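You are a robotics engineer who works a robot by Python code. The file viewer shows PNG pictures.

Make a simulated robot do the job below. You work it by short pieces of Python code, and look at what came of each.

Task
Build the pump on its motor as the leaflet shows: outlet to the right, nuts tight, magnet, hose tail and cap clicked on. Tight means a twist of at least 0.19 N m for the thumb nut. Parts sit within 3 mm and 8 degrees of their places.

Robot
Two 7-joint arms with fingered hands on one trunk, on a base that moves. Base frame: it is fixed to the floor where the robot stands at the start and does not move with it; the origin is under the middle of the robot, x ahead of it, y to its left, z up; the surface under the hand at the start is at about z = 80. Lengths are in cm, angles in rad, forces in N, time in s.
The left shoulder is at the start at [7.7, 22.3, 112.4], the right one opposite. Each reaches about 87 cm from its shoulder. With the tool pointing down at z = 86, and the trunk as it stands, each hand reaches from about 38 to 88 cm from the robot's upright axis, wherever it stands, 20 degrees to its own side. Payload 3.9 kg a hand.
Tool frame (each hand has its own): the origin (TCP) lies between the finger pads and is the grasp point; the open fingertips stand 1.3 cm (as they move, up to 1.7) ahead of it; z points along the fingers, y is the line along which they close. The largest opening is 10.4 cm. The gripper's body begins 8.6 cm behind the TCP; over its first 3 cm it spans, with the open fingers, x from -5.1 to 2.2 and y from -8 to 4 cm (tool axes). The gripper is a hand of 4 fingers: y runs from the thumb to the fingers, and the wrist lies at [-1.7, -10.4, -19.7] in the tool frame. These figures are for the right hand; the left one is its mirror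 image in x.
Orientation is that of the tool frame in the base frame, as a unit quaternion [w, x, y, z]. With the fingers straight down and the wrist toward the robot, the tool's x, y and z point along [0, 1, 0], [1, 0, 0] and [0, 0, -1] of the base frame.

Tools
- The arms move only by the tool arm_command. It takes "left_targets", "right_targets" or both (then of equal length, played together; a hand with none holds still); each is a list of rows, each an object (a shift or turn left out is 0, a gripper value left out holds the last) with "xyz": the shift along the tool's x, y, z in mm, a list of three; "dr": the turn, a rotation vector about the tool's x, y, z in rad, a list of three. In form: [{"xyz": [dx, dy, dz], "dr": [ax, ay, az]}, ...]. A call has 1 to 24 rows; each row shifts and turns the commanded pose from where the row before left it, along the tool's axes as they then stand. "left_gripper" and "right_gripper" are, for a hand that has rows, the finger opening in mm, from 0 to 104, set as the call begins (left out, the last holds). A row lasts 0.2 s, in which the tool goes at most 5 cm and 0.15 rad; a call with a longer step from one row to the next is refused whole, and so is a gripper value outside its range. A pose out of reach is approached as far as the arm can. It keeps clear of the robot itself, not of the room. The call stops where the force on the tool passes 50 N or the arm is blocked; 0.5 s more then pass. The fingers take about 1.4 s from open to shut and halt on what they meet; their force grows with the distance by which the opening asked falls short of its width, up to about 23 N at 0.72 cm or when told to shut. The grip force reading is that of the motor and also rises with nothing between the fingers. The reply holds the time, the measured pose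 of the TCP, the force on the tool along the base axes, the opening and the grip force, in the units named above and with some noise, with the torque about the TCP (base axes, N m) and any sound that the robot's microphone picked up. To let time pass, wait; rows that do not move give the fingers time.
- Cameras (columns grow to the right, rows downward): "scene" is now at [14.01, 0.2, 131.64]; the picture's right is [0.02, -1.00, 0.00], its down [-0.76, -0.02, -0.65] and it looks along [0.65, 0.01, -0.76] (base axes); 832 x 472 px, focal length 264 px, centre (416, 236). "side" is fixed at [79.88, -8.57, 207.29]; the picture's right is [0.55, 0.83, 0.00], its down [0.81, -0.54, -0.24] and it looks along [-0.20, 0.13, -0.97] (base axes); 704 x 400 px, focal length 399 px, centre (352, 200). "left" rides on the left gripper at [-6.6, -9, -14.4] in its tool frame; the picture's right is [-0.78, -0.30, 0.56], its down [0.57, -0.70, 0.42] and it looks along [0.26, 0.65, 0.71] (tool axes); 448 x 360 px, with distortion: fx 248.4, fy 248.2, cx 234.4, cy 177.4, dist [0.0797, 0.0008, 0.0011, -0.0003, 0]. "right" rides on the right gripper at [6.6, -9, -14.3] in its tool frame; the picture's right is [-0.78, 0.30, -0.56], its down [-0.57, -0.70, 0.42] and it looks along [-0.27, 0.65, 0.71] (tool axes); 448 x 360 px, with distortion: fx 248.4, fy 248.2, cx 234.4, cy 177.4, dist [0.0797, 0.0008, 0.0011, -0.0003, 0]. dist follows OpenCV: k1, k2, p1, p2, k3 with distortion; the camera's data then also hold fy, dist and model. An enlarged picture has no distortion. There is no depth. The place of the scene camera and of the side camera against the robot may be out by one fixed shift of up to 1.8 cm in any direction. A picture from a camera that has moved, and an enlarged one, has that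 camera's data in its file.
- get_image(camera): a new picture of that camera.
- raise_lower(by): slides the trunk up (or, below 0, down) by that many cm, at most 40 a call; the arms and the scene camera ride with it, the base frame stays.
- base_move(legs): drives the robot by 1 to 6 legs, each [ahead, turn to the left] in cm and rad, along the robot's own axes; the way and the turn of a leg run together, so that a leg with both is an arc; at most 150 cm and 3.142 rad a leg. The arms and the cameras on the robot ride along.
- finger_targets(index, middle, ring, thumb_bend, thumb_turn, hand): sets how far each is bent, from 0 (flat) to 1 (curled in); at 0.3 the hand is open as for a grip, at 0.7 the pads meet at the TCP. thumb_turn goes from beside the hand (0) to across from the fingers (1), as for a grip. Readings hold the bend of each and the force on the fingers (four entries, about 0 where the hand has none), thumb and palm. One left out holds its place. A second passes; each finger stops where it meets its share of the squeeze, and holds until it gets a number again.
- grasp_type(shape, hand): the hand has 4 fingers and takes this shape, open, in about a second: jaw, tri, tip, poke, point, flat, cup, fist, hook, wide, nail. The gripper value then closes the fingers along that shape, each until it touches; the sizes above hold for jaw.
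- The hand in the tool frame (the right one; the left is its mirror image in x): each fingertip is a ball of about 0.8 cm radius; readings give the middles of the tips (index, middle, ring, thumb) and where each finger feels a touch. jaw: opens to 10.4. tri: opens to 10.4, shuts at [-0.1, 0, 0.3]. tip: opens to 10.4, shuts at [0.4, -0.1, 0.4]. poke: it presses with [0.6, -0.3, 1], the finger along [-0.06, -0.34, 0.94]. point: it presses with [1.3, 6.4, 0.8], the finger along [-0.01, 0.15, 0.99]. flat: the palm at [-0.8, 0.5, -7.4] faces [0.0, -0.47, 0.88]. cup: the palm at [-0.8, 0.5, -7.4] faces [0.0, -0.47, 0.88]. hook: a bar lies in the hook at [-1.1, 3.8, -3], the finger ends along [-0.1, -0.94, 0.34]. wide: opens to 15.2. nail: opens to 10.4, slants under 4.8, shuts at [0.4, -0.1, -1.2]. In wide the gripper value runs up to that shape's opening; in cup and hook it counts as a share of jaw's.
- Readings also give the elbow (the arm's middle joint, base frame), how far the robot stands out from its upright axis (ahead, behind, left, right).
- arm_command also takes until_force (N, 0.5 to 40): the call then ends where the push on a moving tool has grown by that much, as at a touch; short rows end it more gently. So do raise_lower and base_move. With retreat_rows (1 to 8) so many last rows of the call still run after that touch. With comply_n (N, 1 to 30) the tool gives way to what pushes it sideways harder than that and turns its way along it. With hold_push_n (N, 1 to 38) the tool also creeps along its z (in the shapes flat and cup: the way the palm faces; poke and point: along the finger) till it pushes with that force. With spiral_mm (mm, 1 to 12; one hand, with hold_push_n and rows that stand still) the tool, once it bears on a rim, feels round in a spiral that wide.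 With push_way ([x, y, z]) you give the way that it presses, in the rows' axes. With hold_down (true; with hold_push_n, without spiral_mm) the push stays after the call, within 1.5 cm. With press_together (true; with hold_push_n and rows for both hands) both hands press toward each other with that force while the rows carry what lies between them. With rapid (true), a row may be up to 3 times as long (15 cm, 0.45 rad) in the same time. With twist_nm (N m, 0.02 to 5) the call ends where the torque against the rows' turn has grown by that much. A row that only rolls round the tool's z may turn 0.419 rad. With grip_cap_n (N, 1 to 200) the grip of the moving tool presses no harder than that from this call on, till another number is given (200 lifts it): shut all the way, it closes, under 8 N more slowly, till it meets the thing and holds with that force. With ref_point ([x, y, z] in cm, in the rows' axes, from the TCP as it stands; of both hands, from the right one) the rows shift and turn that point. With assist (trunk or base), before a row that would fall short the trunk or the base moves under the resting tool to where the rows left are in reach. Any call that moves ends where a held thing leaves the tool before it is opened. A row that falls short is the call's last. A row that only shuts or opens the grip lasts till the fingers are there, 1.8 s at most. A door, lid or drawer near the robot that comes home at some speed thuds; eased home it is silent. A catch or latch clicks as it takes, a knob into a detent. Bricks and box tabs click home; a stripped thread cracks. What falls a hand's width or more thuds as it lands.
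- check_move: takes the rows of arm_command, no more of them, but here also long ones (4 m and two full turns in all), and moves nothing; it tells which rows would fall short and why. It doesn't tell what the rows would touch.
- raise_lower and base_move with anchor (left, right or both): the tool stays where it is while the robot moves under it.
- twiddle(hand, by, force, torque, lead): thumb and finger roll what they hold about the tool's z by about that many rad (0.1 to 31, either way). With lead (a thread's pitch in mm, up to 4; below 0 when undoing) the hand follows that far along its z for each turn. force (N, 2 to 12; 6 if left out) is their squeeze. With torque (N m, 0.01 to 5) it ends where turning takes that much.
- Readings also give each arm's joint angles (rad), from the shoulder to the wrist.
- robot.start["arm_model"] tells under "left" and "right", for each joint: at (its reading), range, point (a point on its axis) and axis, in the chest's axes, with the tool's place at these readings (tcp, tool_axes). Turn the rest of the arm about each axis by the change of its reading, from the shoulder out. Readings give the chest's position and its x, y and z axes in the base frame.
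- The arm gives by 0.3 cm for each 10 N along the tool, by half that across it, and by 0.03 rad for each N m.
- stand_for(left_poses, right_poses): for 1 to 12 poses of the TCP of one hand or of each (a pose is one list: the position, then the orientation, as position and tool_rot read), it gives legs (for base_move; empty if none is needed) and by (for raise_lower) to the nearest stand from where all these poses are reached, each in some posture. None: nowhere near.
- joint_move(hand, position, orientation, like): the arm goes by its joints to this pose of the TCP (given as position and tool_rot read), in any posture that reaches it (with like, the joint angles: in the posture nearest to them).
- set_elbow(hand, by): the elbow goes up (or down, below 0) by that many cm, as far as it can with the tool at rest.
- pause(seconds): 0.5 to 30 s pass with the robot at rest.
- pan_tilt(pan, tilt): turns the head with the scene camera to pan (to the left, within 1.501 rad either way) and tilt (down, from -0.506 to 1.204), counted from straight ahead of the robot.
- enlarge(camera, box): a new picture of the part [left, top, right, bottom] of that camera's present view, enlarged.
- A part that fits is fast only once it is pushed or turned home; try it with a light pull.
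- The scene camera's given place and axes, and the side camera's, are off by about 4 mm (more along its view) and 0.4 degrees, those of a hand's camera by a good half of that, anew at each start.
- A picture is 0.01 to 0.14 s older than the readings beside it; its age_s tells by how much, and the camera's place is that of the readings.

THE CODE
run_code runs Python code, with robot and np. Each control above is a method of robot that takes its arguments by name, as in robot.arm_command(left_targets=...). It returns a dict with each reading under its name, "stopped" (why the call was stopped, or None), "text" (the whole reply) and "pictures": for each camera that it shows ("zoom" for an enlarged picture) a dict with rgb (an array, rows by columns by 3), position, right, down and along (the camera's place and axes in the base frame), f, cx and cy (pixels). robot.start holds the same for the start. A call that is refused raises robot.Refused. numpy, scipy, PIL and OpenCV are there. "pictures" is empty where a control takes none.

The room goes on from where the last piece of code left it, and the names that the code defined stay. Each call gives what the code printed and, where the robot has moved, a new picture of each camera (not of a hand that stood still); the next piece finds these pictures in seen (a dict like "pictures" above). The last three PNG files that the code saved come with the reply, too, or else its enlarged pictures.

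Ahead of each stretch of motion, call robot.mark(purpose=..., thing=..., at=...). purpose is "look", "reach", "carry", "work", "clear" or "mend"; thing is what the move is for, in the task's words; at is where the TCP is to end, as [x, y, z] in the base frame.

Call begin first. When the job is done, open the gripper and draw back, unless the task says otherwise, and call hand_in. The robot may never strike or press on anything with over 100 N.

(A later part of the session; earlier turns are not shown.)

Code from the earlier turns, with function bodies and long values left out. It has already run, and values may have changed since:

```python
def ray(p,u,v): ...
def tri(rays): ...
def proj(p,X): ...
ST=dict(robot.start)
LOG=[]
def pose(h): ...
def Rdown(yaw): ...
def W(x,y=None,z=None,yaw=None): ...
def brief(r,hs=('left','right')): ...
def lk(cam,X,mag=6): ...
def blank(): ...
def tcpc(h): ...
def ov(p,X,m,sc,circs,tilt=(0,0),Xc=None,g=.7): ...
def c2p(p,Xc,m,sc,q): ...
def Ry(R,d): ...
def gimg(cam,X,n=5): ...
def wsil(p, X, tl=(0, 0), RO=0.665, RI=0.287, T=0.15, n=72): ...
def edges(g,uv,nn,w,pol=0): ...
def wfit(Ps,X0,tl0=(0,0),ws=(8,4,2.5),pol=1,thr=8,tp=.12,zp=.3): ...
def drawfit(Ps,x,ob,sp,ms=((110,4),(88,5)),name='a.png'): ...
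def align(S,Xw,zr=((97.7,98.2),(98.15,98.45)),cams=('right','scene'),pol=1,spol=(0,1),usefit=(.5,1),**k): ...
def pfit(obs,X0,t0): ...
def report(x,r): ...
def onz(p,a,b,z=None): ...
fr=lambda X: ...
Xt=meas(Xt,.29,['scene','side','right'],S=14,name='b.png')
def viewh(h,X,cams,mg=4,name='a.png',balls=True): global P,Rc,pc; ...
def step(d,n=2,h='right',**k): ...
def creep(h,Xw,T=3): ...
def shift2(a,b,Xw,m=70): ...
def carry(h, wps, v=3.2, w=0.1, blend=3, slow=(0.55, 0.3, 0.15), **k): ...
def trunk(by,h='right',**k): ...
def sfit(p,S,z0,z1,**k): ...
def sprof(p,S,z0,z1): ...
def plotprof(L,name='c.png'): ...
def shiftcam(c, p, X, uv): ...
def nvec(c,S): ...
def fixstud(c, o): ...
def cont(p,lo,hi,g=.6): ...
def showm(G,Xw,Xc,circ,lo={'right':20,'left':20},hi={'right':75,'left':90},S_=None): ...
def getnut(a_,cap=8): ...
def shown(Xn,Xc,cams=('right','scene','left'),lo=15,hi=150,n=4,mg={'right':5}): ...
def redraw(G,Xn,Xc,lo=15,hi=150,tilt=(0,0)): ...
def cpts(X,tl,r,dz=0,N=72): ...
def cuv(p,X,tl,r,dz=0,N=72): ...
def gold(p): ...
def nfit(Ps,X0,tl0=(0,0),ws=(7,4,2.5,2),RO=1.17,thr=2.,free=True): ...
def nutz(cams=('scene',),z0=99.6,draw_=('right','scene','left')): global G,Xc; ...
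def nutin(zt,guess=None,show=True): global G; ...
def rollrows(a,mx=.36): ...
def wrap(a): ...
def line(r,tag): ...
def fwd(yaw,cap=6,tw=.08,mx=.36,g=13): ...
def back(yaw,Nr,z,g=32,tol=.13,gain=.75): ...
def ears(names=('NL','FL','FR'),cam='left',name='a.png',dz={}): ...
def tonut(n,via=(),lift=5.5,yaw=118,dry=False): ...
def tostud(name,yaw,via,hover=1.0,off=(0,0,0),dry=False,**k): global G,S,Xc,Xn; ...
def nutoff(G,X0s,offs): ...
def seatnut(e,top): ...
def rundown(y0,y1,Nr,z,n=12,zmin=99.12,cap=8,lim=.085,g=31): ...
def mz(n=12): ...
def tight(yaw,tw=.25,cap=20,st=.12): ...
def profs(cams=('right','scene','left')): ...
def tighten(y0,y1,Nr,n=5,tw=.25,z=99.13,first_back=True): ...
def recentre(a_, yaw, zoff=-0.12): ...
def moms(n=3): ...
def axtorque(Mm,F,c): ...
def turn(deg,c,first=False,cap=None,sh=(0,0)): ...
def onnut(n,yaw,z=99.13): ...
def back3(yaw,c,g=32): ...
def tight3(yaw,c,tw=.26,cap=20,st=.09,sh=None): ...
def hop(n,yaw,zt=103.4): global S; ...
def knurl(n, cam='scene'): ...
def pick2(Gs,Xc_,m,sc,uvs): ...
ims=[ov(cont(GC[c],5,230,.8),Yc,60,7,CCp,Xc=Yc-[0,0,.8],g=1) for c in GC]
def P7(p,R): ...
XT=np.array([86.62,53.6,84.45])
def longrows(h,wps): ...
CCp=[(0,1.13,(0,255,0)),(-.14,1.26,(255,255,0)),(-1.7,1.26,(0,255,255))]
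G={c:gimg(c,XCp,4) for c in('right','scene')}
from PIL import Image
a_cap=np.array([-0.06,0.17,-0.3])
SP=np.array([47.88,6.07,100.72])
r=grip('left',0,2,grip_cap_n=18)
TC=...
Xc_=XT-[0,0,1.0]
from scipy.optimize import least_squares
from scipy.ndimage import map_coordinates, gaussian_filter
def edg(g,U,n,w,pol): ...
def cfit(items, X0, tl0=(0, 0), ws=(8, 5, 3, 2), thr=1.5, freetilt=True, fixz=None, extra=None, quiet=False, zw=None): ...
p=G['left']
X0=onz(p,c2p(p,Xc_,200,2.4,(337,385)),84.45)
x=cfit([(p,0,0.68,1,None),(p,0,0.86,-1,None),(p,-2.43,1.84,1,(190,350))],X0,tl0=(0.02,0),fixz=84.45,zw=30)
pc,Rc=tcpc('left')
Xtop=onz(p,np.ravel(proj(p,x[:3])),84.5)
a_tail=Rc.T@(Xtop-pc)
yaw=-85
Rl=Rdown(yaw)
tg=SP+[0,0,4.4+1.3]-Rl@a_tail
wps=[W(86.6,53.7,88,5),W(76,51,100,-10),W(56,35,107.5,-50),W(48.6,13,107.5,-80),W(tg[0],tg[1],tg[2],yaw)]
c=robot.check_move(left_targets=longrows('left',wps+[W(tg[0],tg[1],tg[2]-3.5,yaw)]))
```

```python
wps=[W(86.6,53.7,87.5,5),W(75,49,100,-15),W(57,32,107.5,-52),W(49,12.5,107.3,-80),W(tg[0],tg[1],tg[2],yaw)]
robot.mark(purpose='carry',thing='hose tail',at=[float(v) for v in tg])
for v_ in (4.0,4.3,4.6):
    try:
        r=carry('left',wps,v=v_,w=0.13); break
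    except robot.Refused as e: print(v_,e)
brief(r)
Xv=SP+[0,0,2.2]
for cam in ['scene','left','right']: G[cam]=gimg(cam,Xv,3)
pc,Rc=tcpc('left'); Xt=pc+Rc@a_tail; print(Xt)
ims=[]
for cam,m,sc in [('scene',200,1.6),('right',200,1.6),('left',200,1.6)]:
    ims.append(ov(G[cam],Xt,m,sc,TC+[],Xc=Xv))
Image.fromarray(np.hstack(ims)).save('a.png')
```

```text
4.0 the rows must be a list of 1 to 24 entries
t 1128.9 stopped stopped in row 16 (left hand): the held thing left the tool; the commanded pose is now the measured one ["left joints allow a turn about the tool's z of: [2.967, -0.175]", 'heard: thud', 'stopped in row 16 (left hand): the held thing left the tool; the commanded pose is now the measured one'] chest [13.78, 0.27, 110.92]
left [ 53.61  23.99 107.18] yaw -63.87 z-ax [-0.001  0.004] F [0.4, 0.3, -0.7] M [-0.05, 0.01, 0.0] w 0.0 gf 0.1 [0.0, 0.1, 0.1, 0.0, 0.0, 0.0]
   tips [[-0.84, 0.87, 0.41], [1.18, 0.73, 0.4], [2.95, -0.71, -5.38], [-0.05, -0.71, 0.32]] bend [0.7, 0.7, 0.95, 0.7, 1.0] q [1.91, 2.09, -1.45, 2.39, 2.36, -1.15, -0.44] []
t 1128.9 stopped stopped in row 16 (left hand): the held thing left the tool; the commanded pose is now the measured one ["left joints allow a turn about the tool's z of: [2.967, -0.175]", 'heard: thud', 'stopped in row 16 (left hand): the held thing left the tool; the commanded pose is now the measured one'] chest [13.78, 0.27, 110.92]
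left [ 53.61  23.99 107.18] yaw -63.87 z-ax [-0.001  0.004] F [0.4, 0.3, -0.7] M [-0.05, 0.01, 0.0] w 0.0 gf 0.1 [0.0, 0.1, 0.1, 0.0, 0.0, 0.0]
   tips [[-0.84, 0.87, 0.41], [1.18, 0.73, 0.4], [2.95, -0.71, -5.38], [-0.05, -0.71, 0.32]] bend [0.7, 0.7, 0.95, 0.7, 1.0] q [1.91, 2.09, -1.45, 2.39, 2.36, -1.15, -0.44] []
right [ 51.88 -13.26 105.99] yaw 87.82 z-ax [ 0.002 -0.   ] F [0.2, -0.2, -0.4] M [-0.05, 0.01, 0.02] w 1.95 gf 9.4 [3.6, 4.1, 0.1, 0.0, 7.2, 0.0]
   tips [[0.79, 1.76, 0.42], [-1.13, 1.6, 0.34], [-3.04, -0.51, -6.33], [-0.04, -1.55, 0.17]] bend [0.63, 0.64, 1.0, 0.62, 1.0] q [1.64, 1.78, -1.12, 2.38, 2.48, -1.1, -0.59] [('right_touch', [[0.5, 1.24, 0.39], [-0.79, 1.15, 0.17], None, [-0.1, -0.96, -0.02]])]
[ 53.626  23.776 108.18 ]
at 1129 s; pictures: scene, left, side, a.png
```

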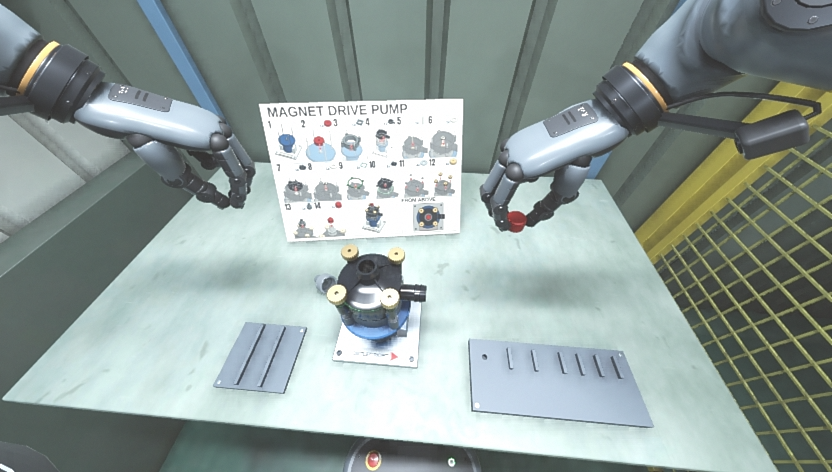

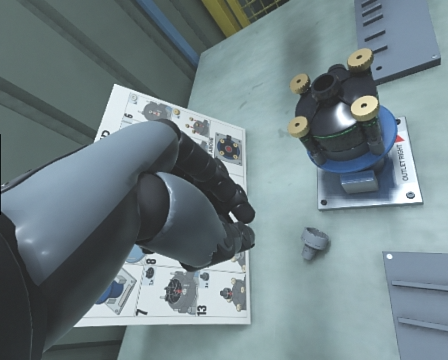

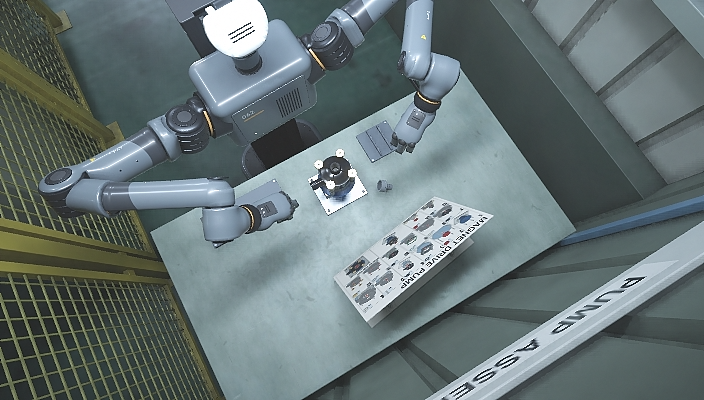

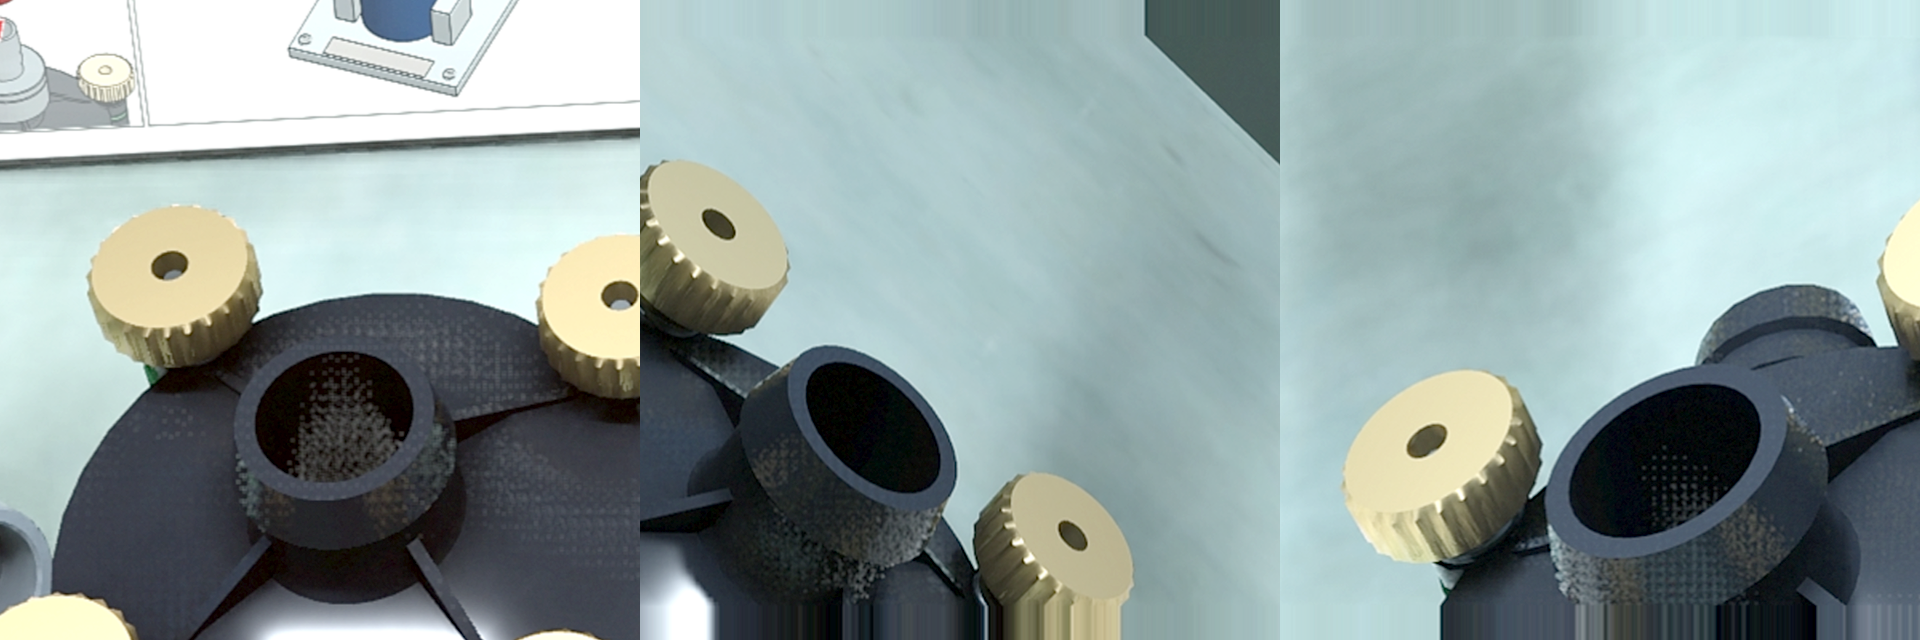

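```python
p=seen['left']; 
Xg=onz(lk('side',np.array([56,20,82.]),1),(385,186),82) if False else None
s=seen['side']
d=np.array(s['along'])+np.array(s['right'])*(385-s['cx'])/s['f']+np.array(s['down'])*(186-s['cy'])/s['f']
Xg=np.array(s['position'])+d*(82-s['position'][2])/d[2]; print(Xg)
for cam in ['scene','left','side','right']:
    try: G[cam]=gimg(cam,Xg,3)
    except Exception as e: print(cam,e)
ims=[ov(G[c],Xg,m,sc,[(0,0.1,(255,0,0))]) for c,m,sc in [('scene',110,3),('left',165,2),('side',110,3),('right',110,3)]]
Image.fromarray(np.vstack([np.hstack(ims[:2]),np.hstack(ims[2:])])).save('a.png')
```

```text
[55.952 20.181 82.   ]
at 1129 s; pictures: a.png
```

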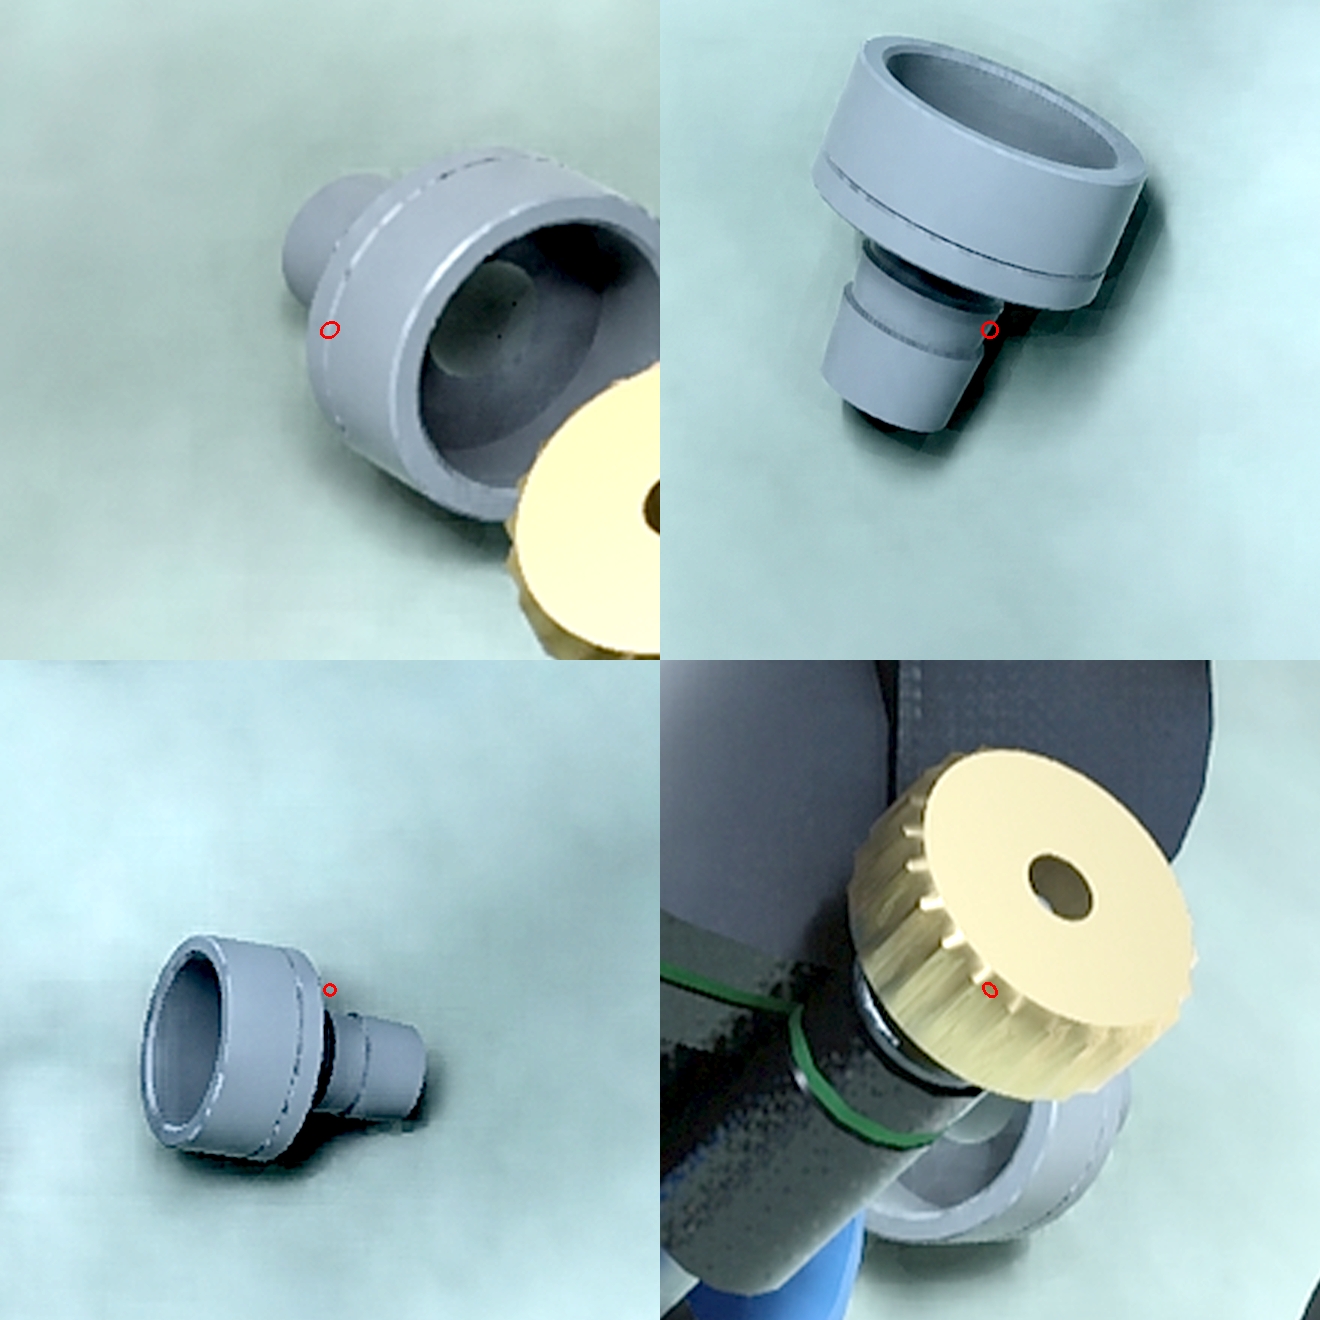

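```python
from scipy.spatial.transform import Rotation as Rot
ro=[ray(G['scene'],*c2p(G['scene'],Xg,110,3,(548,357))),ray(G['left'],*c2p(G['left'],Xg,165,2,(341,108))),ray(G['side'],*c2p(G['side'],Xg,110,3,(185,383)))]
Xo,res=tri(ro); print('open end',Xo,res)
rb=[ray(G['scene'],*c2p(G['scene'],Xg,110,3,(345,245))),ray(G['left'],*c2p(G['left'],Xg,165,2,(218,392))),ray(G['side'],*c2p(G['side'],Xg,110,3,(410,413)))]
Xb,res=tri(rb); print('barb tip',Xb,res,np.linalg.norm(Xb-Xo))
ax=(Xb-Xo)/np.linalg.norm(Xb-Xo); print(ax,np.degrees(np.arctan2(ax[1],ax[0])),np.degrees(np.arcsin(ax[2])))
def tl_of(ax):
    v=np.cross([0,0,1],ax); s=np.linalg.norm(v); return (v/s*np.arctan2(s,ax[2]))[:2]
def ax_of(tl): return Rot.from_rotvec([tl[0],tl[1],0]).apply([0,0,1])
TC2=TC+[(-4.39,1.58,(0,255,255)),(-1.3,0.97,(255,255,255))]
Xb0=Xo+4.39*ax
print(cpts(Xb0,tl_of(ax),0.0,-4.39)[0],Xo)
ims=[ov(G[c],Xb0,m,sc,TC2,tilt=tl_of(ax),Xc=Xg) for c,m,sc in [('scene',110,3),('left',165,2),('side',110,3)]]
pc,Rc=tcpc('right'); Xc_=pc+Rc@a_cap
Gc=gimg('right',Xc_,2)
ims.append(ov(Gc,Xc_,200,1.65,CCp))
Image.fromarray(np.vstack([np.hstack(ims[:2]),np.hstack(ims[2:])])).save('a.png')
Image.fromarray(ov(Gc,Xc_,200,2.2,CCp)).save('b.png')
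```

```text
open end [55.422 17.39  82.424] [np.float64(0.04472329076842962), np.float64(0.032478467317742885), np.float64(0.05614119935209018)]
barb tip [57.815 20.741 80.929] [np.float64(0.0847908453024881), np.float64(0.07589696547570066), np.float64(0.03242705649789747)] 4.3802234522995915
[ 0.546  0.765 -0.341] 54.46355002469853 -19.95986192476731
[55.422 17.39  82.424] [55.422 17.39  82.424]
at 1129 s; pictures: a.png, b.png
```

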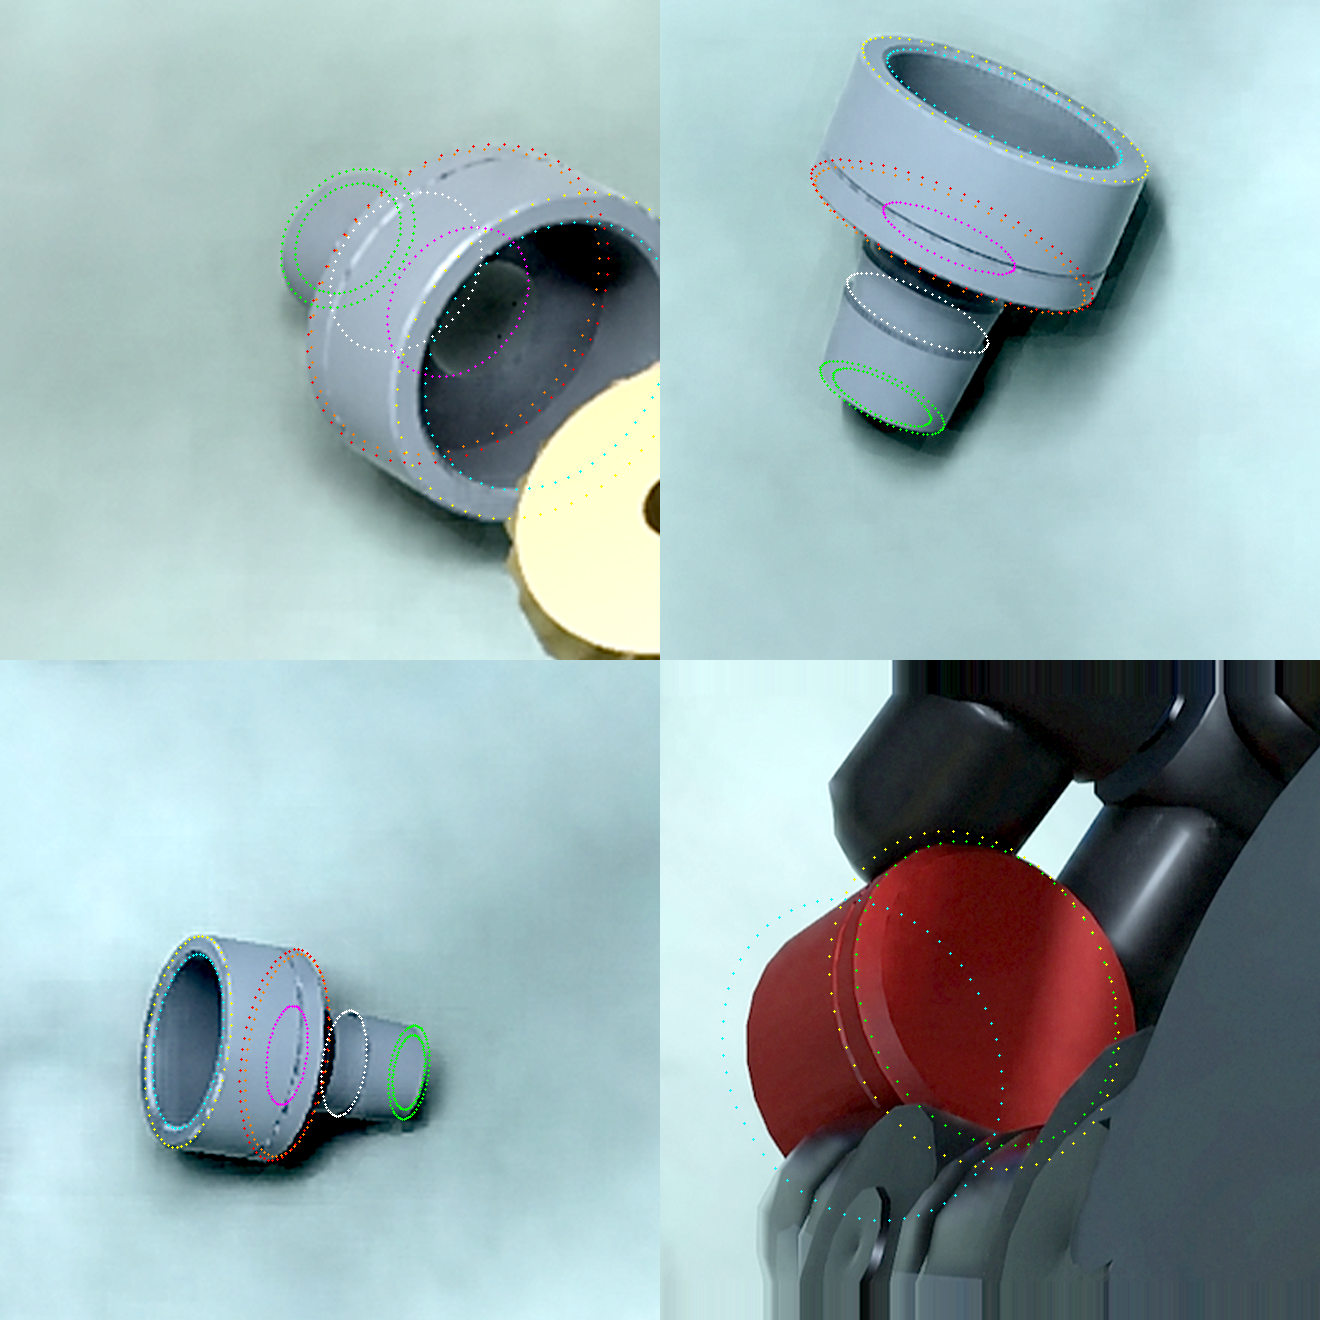

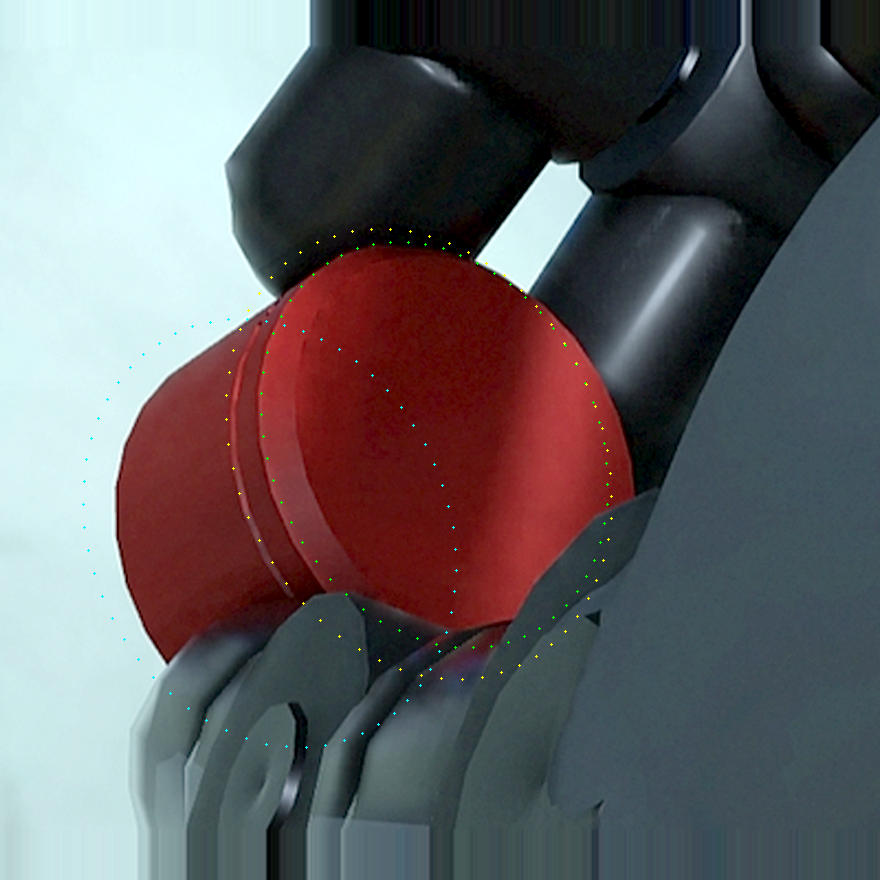

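```python
print(len(LOG), type(LOG[-1]), list(LOG[-1].keys())[:40] if isinstance(LOG[-1],dict) else LOG[-1])
rows=[]
for L_ in LOG:
    if not isinstance(L_,dict): continue
    for h in ('left','right'):
        if L_.get(h+'_shape') in ('tip',):
            t=np.array(L_[h+'_fingertips']); 
            if h=='right': t=t*[-1,1,1]
            rows.append((round(L_[h+'_grip_width'],1),h,round(L_[h+'_finger_force'],0),t[0].tolist(),t[3].tolist(),t[1].tolist(),t[2].tolist()))
seen_w=set()
for r_ in sorted(rows):
    k=(r_[0],r_[1],r_[2]>1)
    if k in seen_w: continue
    seen_w.add(k); print(r_)
# look at the curled ring finger of the left hand
p0,R0_=pose('left'); Xk=p0+R0_@np.array([2,1.5,-3])
ims=[]
for cam,m,sc in [('scene',200,1.6),('right',200,1.6),('side',200,1.6)]:
    G[cam+'k']=gimg(cam,Xk,2); ims.append(ov(G[cam+'k'],Xk,m,sc,[(0,0.1,(255,0,0))]))
Image.fromarray(np.hstack(ims)).save('a.png')
```

```text
419 <class 'dict'> ['stopped', 'text', 'clock', 'left_position', 'left_tool_rot', 'left_wrist_force', 'left_moment', 'left_grip_width', 'left_finger_force', 'left_shape', 'left_bend', 'left_finger forces', 'left_fingertips', 'left_joint angles', 'left_elbow', 'right_position', 'right_tool_rot', 'right_wrist_force', 'right_moment', 'right_grip_width', 'right_finger_force', 'right_shape', 'right_bend', 'right_finger forces', 'right_fingertips', 'right_touch', 'right_joint angles', 'right_elbow', "left joints allow a turn about the tool's z of", 'trunk travel left (down, up)', 'robot x, y, heading', 'stands out', 'chest position', 'chest axes', 'head pan, tilt', 'heard', 'stopped in row 16 (left hand)']
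(0.0, 'right', 4.0, [-0.71, 0.39, 0.41], [0.04, -0.78, 0.27], [1.1, -0.3, -4.51], [2.99, -0.77, -5.46])
(0.3, 'right', 0.0, [-0.82, 0.95, 0.44], [0.02, -1.07, 0.26], [1.13, -0.43, -4.51], [2.99, -0.77, -5.46])
(0.3, 'right', 6.0, [-0.75, 1.03, 0.6], [0.12, -1.17, 0.34], [1.08, -0.19, -5.74], [2.95, -0.49, -6.38])
(0.4, 'right', 5.0, [-0.74, 0.64, 0.4], [0.09, -0.83, 0.22], [1.08, -0.19, -5.74], [2.94, -0.34, -6.44])
(0.5, 'right', 5.0, [-0.69, 0.54, 0.32], [-0.07, -0.95, 0.14], [1.08, -0.3, -4.76], [3.0, -0.65, -5.54])
(0.6, 'right', 8.0, [-0.7, 0.81, 0.4], [0.12, -0.9, 0.2], [1.08, -0.27, -5.21], [2.96, -0.72, -6.09])
(0.7, 'right', 4.0, [-0.67, 0.77, 0.31], [0.04, -1.12, 0.26], [1.16, -0.33, -5.43], [3.04, -0.63, -6.1])
(0.8, 'right', 4.0, [-0.8, 1.01, 0.37], [0.12, -1.27, 0.15], [1.05, -0.39, -5.29], [2.97, -0.54, -6.17])
(1.0, 'right', 0.0, [-0.76, 1.31, 0.41], [-0.08, -1.5, 0.29], [1.13, -0.43, -4.51], [2.99, -0.77, -5.46])
(1.0, 'right', 6.0, [-0.85, 1.15, 0.37], [-0.02, -1.35, 0.35], [1.15, -0.33, -5.66], [2.99, -0.46, -6.39])
(1.1, 'right', 6.0, [-0.85, 1.15, 0.37], [0.1, -1.46, 0.33], [1.15, -0.33, -5.66], [2.99, -0.46, -6.39])
(1.3, 'right', 20.0, [-0.78, 1.06, 0.29], [0.75, -0.95, 0.0], [1.08, -0.24, -5.64], [2.97, -0.48, -6.36])
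(1.4, 'right', 0.0, [-0.84, 1.41, 0.38], [-0.05, -1.64, 0.27], [1.17, -0.31, -4.58], [2.96, -0.73, -5.37])
(1.4, 'right', 20.0, [-0.79, 1.28, 0.4], [0.31, -1.58, 0.3], [1.16, -0.32, -5.72], [3.0, -0.45, -6.45])
(1.5, 'right', 0.0, [-0.84, 1.41, 0.38], [-0.05, -1.64, 0.27], [1.17, -0.31, -4.58], [2.96, -0.73, -5.37])
(1.5, 'right', 6.0, [-0.86, 1.23, 0.34], [0.01, -1.44, 0.22], [1.12, -0.32, -5.59], [3.04, -0.56, -6.4])
(1.6, 'right', 6.0, [-0.85, 1.47, 0.46], [-0.17, -1.56, 0.16], [1.11, -0.21, -5.7], [3.06, -0.43, -6.38])
(1.7, 'right', 6.0, [-0.81, 1.6, 0.38], [0.08, -1.77, 0.3], [1.17, -0.3, -5.74], [2.99, -0.45, -6.44])
(1.8, 'right', 0.0, [-0.86, 1.61, 0.39], [0.01, -1.91, 0.23], [1.11, -0.27, -4.55], [2.97, -0.75, -5.39])
(1.8, 'right', 6.0, [-0.79, 1.52, 0.4], [0.2, -1.88, 0.3], [1.14, -0.24, -5.71], [2.98, -0.48, -6.38])
(1.9, 'right', 3.0, [-0.77, 1.56, 0.41], [0.14, -2.02, 0.24], [1.11, -0.28, -5.63], [2.94, -0.42, -6.25])
(2.0, 'right', 0.0, [-0.87, 1.72, 0.33], [-0.03, -1.84, 0.3], [1.1, -0.38, -4.78], [2.94, -0.74, -5.61])
(2.0, 'right', 4.0, [-0.84, 1.47, 0.42], [0.09, -2.08, 0.19], [1.17, -0.3, -5.68], [3.02, -0.45, -6.36])
(2.1, 'right', 3.0, [-0.83, 1.59, 0.44], [0.1, -1.86, 0.25], [1.12, -0.32, -5.71], [3.01, -0.51, -6.37])
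(2.2, 'right', 0.0, [-0.89, 1.71, 0.4], [0.02, -2.04, 0.33], [1.09, -0.36, -4.59], [2.99, -0.65, -5.45])
(2.2, 'right', 3.0, [-0.81, 1.53, 0.35], [-0.0, -2.04, 0.21], [1.16, -0.35, -5.36], [3.01, -0.49, -6.11])
(2.3, 'right', 0.0, [-0.78, 1.86, 0.33], [0.07, -1.99, 0.26], [1.14, -0.44, -4.59], [2.99, -0.62, -5.47])
(2.3, 'right', 6.0, [-0.87, 1.82, 0.48], [0.09, -1.72, 0.17], [1.1, -0.33, -5.68], [3.02, -0.43, -6.45])
(2.4, 'right', 4.0, [-0.8, 1.57, 0.42], [-0.05, -2.07, 0.25], [1.09, -0.28, -5.47], [3.01, -0.49, -6.11])
(2.5, 'right', 0.0, [-0.86, 2.02, 0.44], [-0.06, -2.32, 0.34], [1.12, -0.48, -4.56], [3.02, -0.72, -5.53])
(2.5, 'right', 6.0, [-0.85, 1.67, 0.32], [0.08, -1.86, 0.34], [1.09, -0.22, -5.65], [3.04, -0.47, -6.39])
(2.6, 'right', 0.0, [-0.9, 2.11, 0.56], [-0.05, -2.28, 0.27], [1.08, -0.32, -4.56], [3.03, -0.67, -5.46])
(2.7, 'right', 0.0, [-0.91, 2.14, 0.43], [-0.02, -2.34, 0.36], [1.12, -0.45, -4.59], [2.99, -0.7, -5.39])
(2.9, 'right', 0.0, [-0.93, 2.28, 0.51], [0.05, -2.43, 0.32], [1.12, -0.37, -4.63], [3.02, -0.73, -5.37])
(3.0, 'right', 0.0, [-0.96, 2.25, 0.39], [0.02, -2.38, 0.31], [1.1, -0.46, -4.6], [2.96, -0.75, -5.4])
(3.1, 'right', 0.0, [-1.01, 2.22, 0.4], [-0.04, -2.49, 0.29], [1.14, -0.39, -4.56], [3.11, -0.71, -5.39])
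(3.2, 'right', 0.0, [-0.98, 2.23, 0.39], [0.14, -2.35, 0.3], [1.1, -0.34, -4.53], [2.97, -0.71, -5.4])
(3.3, 'right', 0.0, [-0.97, 2.16, 0.35], [-0.01, -2.32, 0.17], [1.18, -0.46, -4.6], [2.97, -0.75, -5.36])
(3.4, 'right', 0.0, [-0.91, 2.22, 0.41], [0.03, -2.36, 0.32], [1.13, -0.43, -4.64], [3.02, -0.77, -5.38])
(3.5, 'right', 0.0, [-0.9, 2.32, 0.36], [-0.05, -2.52, 0.26], [1.11, -0.39, -4.62], [3.0, -0.69, -5.43])
(9.2, 'right', 0.0, [-1.18, 5.83, 0.3], [-0.02, -5.99, 0.13], [1.14, -0.31, -3.94], [2.99, -0.65, -5.45])
(9.3, 'right', 0.0, [-1.2, 5.75, 0.38], [0.05, -5.82, 0.09], [1.17, -0.4, -4.6], [2.99, -0.65, -5.37])
(9.8, 'right', 0.0, [-1.22, 5.75, 0.42], [0.02, -5.73, 0.21], [1.16, -0.41, -4.61], [2.97, -0.67, -5.37])
(10.4, 'right', 0.0, [-1.19, 5.76, 0.35], [0.02, -6.01, 0.16], [1.06, -0.3, -4.31], [2.97, -0.75, -5.39])
at 1129 s; pictures: a.png
```

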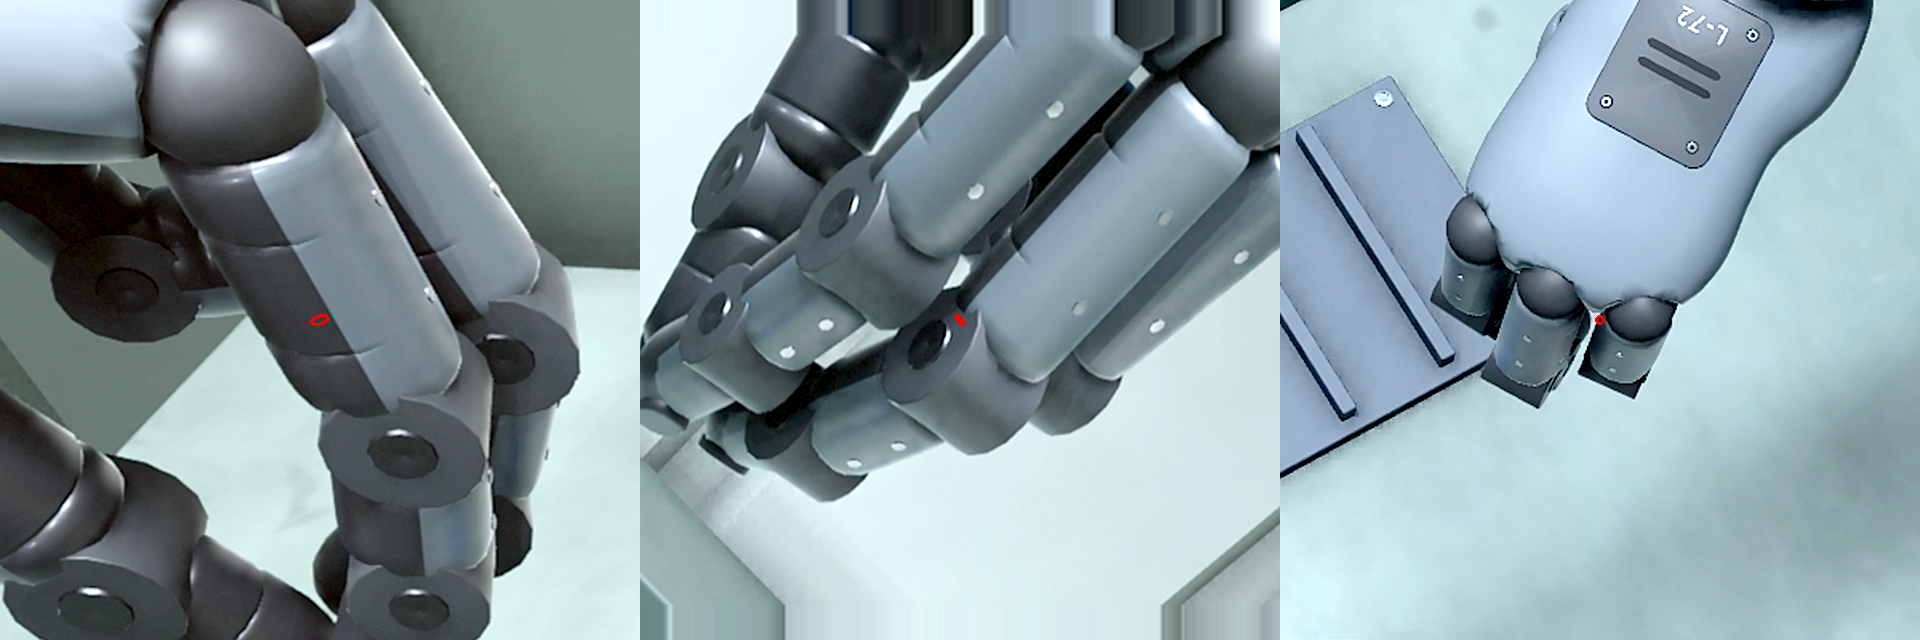

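```python
pc,Rc=tcpc('left')
def onplane(p,uv,xt):
    o,d=ray(p,*uv); o=Rc.T@(np.array(o)-pc); d=Rc.T@np.array(d); t=(xt-o[0])/d[0]; return o+t*d
for nm,uv,xt in [('idxPIP',(405,452),-2.1),('idxDIP',(418,607),-1.85),('midPIP',(510,355),0.3),('ringDIP',(127,287),2.3),('idxMCP',(235,70),-1.5)]:
    print(nm,onplane(G['scenek'],c2p(G['scenek'],Xk,200,1.6,uv),xt))
for nm,uv,xt in [('idxPIP',(200,207),-2.1),('idxDIP',(75,315),-1.85),('midPIP',(288,345),0.3),('ringPIP~',(420,370),3.3)]:
    print(nm,onplane(G['rightk'],c2p(G['rightk'],Xk,200,1.6,uv),xt))
print(tri([ray(G['scenek'],*c2p(G['scenek'],Xk,200,1.6,(405,452))),ray(G['rightk'],*c2p(G['rightk'],Xk,200,1.6,(200,207)))]))
blank()
```

```text
idxPIP [-2.1    2.647 -3.503]
idxDIP [-1.85   1.72  -1.147]
midPIP [ 0.3    3.74  -3.023]
ringDIP [ 2.3   -0.273 -3.946]
idxMCP [-1.5    3.099 -8.153]
idxPIP [-2.1    2.779 -3.609]
idxDIP [-1.85   1.971 -1.196]
midPIP [ 0.3    3.563 -3.126]
ringPIP~ [ 3.3    2.689 -3.708]
(array([ 52.86 ,  20.699, 110.623]), [np.float64(0.05509851732593712), np.float64(0.05509851732593831)])
at 1129 s; pictures: z.png
```

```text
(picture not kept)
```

```python
u_=np.array([-0.85,3.22,0.13]); u_/=np.linalg.norm(u_)
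zp=np.array([0,0,1.])-u_[2]*u_; zp/=np.linalg.norm(zp)
Rp=np.c_[np.cross(u_,zp),u_,zp]      # pinch frame in tool axes
PP=np.array([-0.42,-0.11,0.32])
def Rpin(head,tilt):
    h=np.array([np.cos(np.radians(head)),np.sin(np.radians(head)),0]); t=np.radians(tilt)
    z=-h*np.sin(t)-np.array([0,0,1.])*np.cos(t)
    y=np.array([h[1],-h[0],0]); x=np.cross(y,z)
    return np.c_[x,y,z]@Rp.T
def WP(X,head,tilt,back=0):
    R_=Rpin(head,tilt); return W(np.array(X,float)-R_@PP-back*(R_@zp),R_)
HEAD=54.5
XPk=Xb0-1.2*ax; print(XPk, Rpin(HEAD,35).round(2), np.linalg.det(Rpin(HEAD,35)))
def jq(c): return c['text'].split('\n')[0][:200]
base=[WP(XPk,HEAD,35,4.0),WP(XPk,HEAD,35),WP(XPk+[0.3,1,3.6],HEAD,30)]
print(jq(robot.check_move(left_targets=longrows('left',base))))
for xy in [(58,24),(60,28),(60,34),(62,38)]:
    for hd in [54.5,30,10,-10]:
        wp=base+[WP([(xy[0]+XPk[0])/2,(xy[1]+XPk[1])/2,85.2],(HEAD+hd)/2,-8),WP([*xy,85.0],hd,-50),WP([*xy,83.5],hd,-50)]
        print(xy,hd,jq(robot.check_move(left_targets=longrows('left',wp))))
blank()
```

```text
[57.164 19.83  81.335] [[ 0.25  0.92 -0.3 ]
 [ 0.79 -0.37 -0.49]
 [-0.56 -0.12 -0.82]] 1.0000000000000002
every row is in reach
(58, 24) 54.5 left hand would fall short: row 4, 5, 6 (row 4: joint 3, 4 at its end (1 is at the shoulder); short by 0.5 cm and 0.279 rad; another posture of the arm reaches the last pose; with assist the robot loo
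(58, 24) 30 every row is in reach
(58, 24) 10 left hand would fall short: row 4, 5 (row 4: joint 3, 4 at its end (1 is at the shoulder); short by 0.2 cm and 0.105 rad; another posture of the arm reaches the last pose; with assist the robot looks 
(58, 24) -10 left hand would fall short: row 5 (row 5: the arm can't take that pose from this posture; short by 1.3 cm and 0.628 rad; another posture of the arm reaches the last pose; with assist the robot looks f
(60, 28) 54.5 left hand would fall short: row 4, 5, 6 (row 4: joint 3, 4 at its end (1 is at the shoulder); short by 0.6 cm and 0.14 rad; another posture of the arm reaches the last pose; with assist the robot look
(60, 28) 30 every row is in reach
(60, 28) 10 left hand would fall short: row 5, 6 (row 5: joint 3 at its end (1 is at the shoulder); short by 1.9 cm and 0.401 rad; another posture of the arm reaches the last pose; with assist the robot looks for
(60, 28) -10 every row is in reach
(60, 34) 54.5 every row is in reach
(60, 34) 30 every row is in reach
(60, 34) 10 left hand would fall short: row 5, 6 (row 5: joint 3 at its end (1 is at the shoulder); short by 3.3 cm and 0.419 rad; another posture of the arm reaches the last pose; with assist the robot looks for
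(60, 34) -10 left hand would fall short: row 6 (row 6: joint 3, 5 at its end (1 is at the shoulder); short by 1.5 cm and 0.035 rad; another posture of the arm reaches the last pose; with assist the robot looks for
(62, 38) 54.5 every row is in reach
(62, 38) 30 every row is in reach
(62, 38) 10 every row is in reach
(62, 38) -10 left hand would fall short: row 5, 6 (row 5: joint 3, 5 at its end (1 is at the shoulder); short by 1.5 cm and 0.14 rad; another posture of the arm reaches the last pose; with assist the robot looks f
at 1129 s; pictures: scene, side, z.png
```

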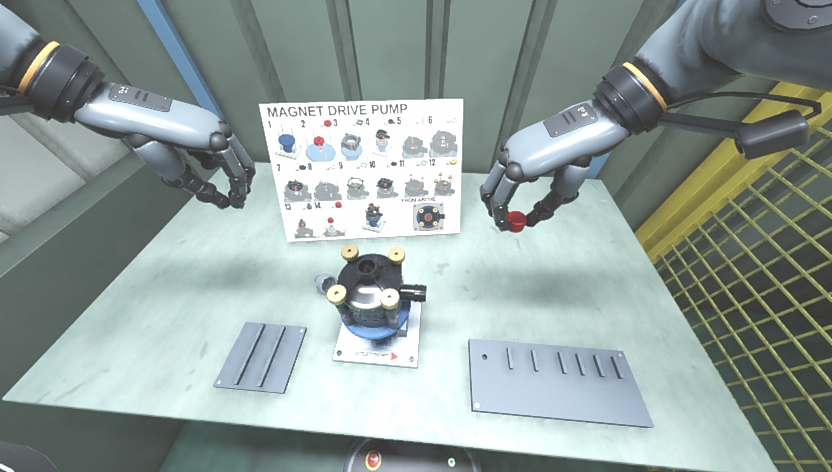

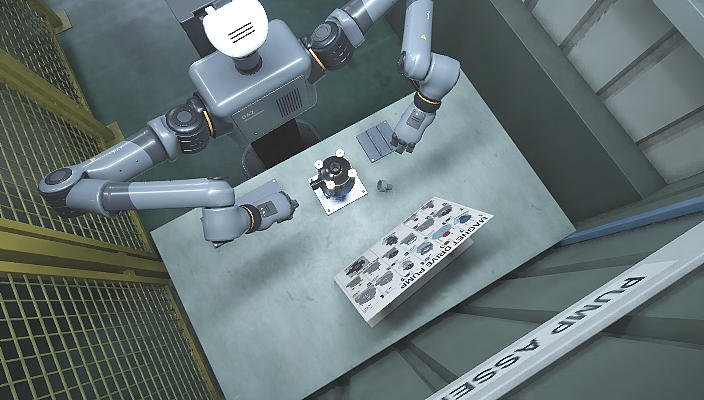

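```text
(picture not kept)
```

```python
am=robot.start['arm_model']['left']
print({k:(v if k!='joints' else None) for k,v in am.items()} if isinstance(am,dict) else am)
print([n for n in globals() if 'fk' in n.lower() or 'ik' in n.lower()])
print(ST['chest position'],ST['chest axes'])
blank()
```

```text
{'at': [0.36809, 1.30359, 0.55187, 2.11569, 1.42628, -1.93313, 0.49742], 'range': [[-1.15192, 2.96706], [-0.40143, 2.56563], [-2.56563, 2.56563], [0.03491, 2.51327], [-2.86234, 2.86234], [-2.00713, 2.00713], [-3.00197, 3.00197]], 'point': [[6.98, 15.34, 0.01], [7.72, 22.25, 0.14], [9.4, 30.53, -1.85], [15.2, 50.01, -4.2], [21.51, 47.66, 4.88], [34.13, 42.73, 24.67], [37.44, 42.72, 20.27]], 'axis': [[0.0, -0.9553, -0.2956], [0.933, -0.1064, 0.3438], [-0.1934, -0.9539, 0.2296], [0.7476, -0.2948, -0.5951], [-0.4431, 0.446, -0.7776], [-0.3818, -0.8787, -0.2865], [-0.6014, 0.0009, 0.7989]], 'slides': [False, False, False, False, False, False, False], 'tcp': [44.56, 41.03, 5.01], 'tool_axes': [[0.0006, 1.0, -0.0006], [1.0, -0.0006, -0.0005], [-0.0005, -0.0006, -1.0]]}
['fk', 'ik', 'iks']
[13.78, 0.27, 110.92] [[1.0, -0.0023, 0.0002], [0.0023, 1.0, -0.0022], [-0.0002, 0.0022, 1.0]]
at 1129 s; pictures: z.png
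```

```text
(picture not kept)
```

```python
def FK(q,h='left',dz=0):
    m=robot.start['arm_model'][h]; Rr=np.eye(3); t=np.zeros(3); pts=[]
    for i in range(7):
        P_=np.array(m['point'][i]); A_=np.array(m['axis'][i]); A_=A_/np.linalg.norm(A_)
        pts.append(Rr@P_+t)
        Ri=Rot.from_rotvec(A_*(q[i]-m['at'][i])).as_matrix()
        t=Rr@(P_-Ri@P_)+t; Rr=Rr@Ri
    C=np.array(ST['chest axes']).T; c0=np.array(ST['chest position'])+[0,0,dz]
    return C@(Rr@np.array(m['tcp'])+t)+c0, C@Rr@np.array(m['tool_axes']).T, np.array(pts)@C.T+c0
q0=np.array(ST['left_joint angles']); p_,R__,pts=FK(q0); print(p_,pose('left')[0],np.abs(R__-pose('left')[1]).max(),pts[3],ST['left_elbow'])
RG_=np.array(am['range'])
def IK(p,R,q0,h='left',dz=0,wq=0.02):
    rg=np.array(robot.start['arm_model'][h]['range'])
    def f(q):
        a,b,_=FK(q,h,dz); return np.r_[(a-p),30*Rot.from_matrix(b.T@R).as_rotvec(),wq*(q-q0)]
    s=least_squares(f,np.clip(q0,rg[:,0]+1e-3,rg[:,1]-1e-3),bounds=(rg[:,0],rg[:,1]))
    return s.x,np.linalg.norm(s.fun[:6])
def track(wps,q,dz=0,n=6):
    p0,R0=FK(q,dz=dz)[:2]
    for w in wps:
        p1,R1=w
        rv=Rot.from_matrix(R0.T@R1).as_rotvec()
        for s in np.linspace(0,1,n+1)[1:]:
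            q,e=IK(p0+(p1-p0)*s,R0@Rot.from_rotvec(rv*s).as_matrix(),q,dz=dz)
        pts=FK(q,dz=dz)[2]
        print('  q',q.round(2),'e %.2f'%e,'margin %.2f'%np.minimum(q-RG_[:,0],RG_[:,1]-q).min(),'elbow',pts[3].round(0),'wrist',pts[5].round(0))
        p0,R0=p1,R1
    return q
print(type(base[0]),len(base[0]))
qp=track(base,q0)
for xy,hd in [((60,28),30),((62,34),45),((62,38),35),((63,36),54.5),((64,28),40)]:
    print(xy,hd)
    track([WP([(xy[0]+XPk[0])/2,(xy[1]+XPk[1])/2,85.2],(HEAD+hd)/2,-8),WP([*xy,83.5],hd,-50)],qp)
blank()
```

```text
[ 53.522  24.022 107.193] [ 53.61  23.99 107.18] 0.004206028231160747 [ 19.366  49.573 121.185] [19.11, 49.23, 121.58]
<class 'tuple'> 2
  q [ 1.48  1.77 -1.83  2.23  2.22 -0.46  0.07] e 0.00 margin 0.29 elbow [ 29.  50. 120.] wrist [ 56.  37. 101.]
  q [ 1.44  1.71 -1.9   2.27  2.09 -0.33  0.15] e 0.00 margin 0.24 elbow [ 30.  49. 119.] wrist [54. 35. 98.]
  q [ 1.53  1.82 -1.9   2.36  1.88 -0.4   0.34] e 0.00 margin 0.15 elbow [ 27.  50. 120.] wrist [ 54.  35. 102.]
(60, 28) 30
  q [ 1.9   1.9  -2.5   2.51  0.46 -0.45  0.93] e 0.00 margin 0.00 elbow [ 24.  50. 120.] wrist [ 49.  30. 104.]
  q [ 1.62  1.82 -2.57  2.34 -0.98 -0.75  1.54] e 0.00 margin 0.00 elbow [ 26.  50. 119.] wrist [41. 30. 96.]
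(62, 34) 45
  q [ 1.38  1.94 -1.96  2.51  0.47 -0.49  1.01] e 0.00 margin 0.01 elbow [ 23.  50. 120.] wrist [ 49.  32. 104.]
  q [ 1.16  1.84 -2.07  2.33 -0.7  -0.87  1.44] e 0.00 margin 0.18 elbow [ 26.  51. 118.] wrist [43. 31. 96.]
(62, 38) 35
  q [ 1.42  1.99 -1.98  2.48  0.66 -0.39  0.74] e 0.00 margin 0.04 elbow [ 22.  50. 120.] wrist [ 49.  35. 104.]
  q [ 1.47  2.   -2.33  2.15 -1.19 -0.51  1.82] e 0.00 margin 0.23 elbow [ 21.  50. 119.] wrist [43. 38. 96.]
(63, 36) 54.5
  q [ 1.38  1.94 -1.96  2.49  0.44 -0.54  1.1 ] e 0.00 margin 0.02 elbow [ 23.  50. 120.] wrist [ 49.  32. 104.]
  q [ 1.17  1.77 -2.05  2.33 -0.51 -1.03  1.39] e 0.00 margin 0.18 elbow [ 27.  50. 117.] wrist [45. 30. 96.]
(64, 28) 40
  q [ 1.37  1.84 -1.9   2.49  0.48 -0.53  1.04] e 0.00 margin 0.02 elbow [ 26.  50. 119.] wrist [ 50.  29. 104.]
  q [ 1.11  1.68 -1.95  2.34 -0.6  -0.93  1.32] e 0.00 margin 0.17 elbow [ 30.  50. 116.] wrist [45. 27. 96.]
at 1129 s; pictures: z.png
```

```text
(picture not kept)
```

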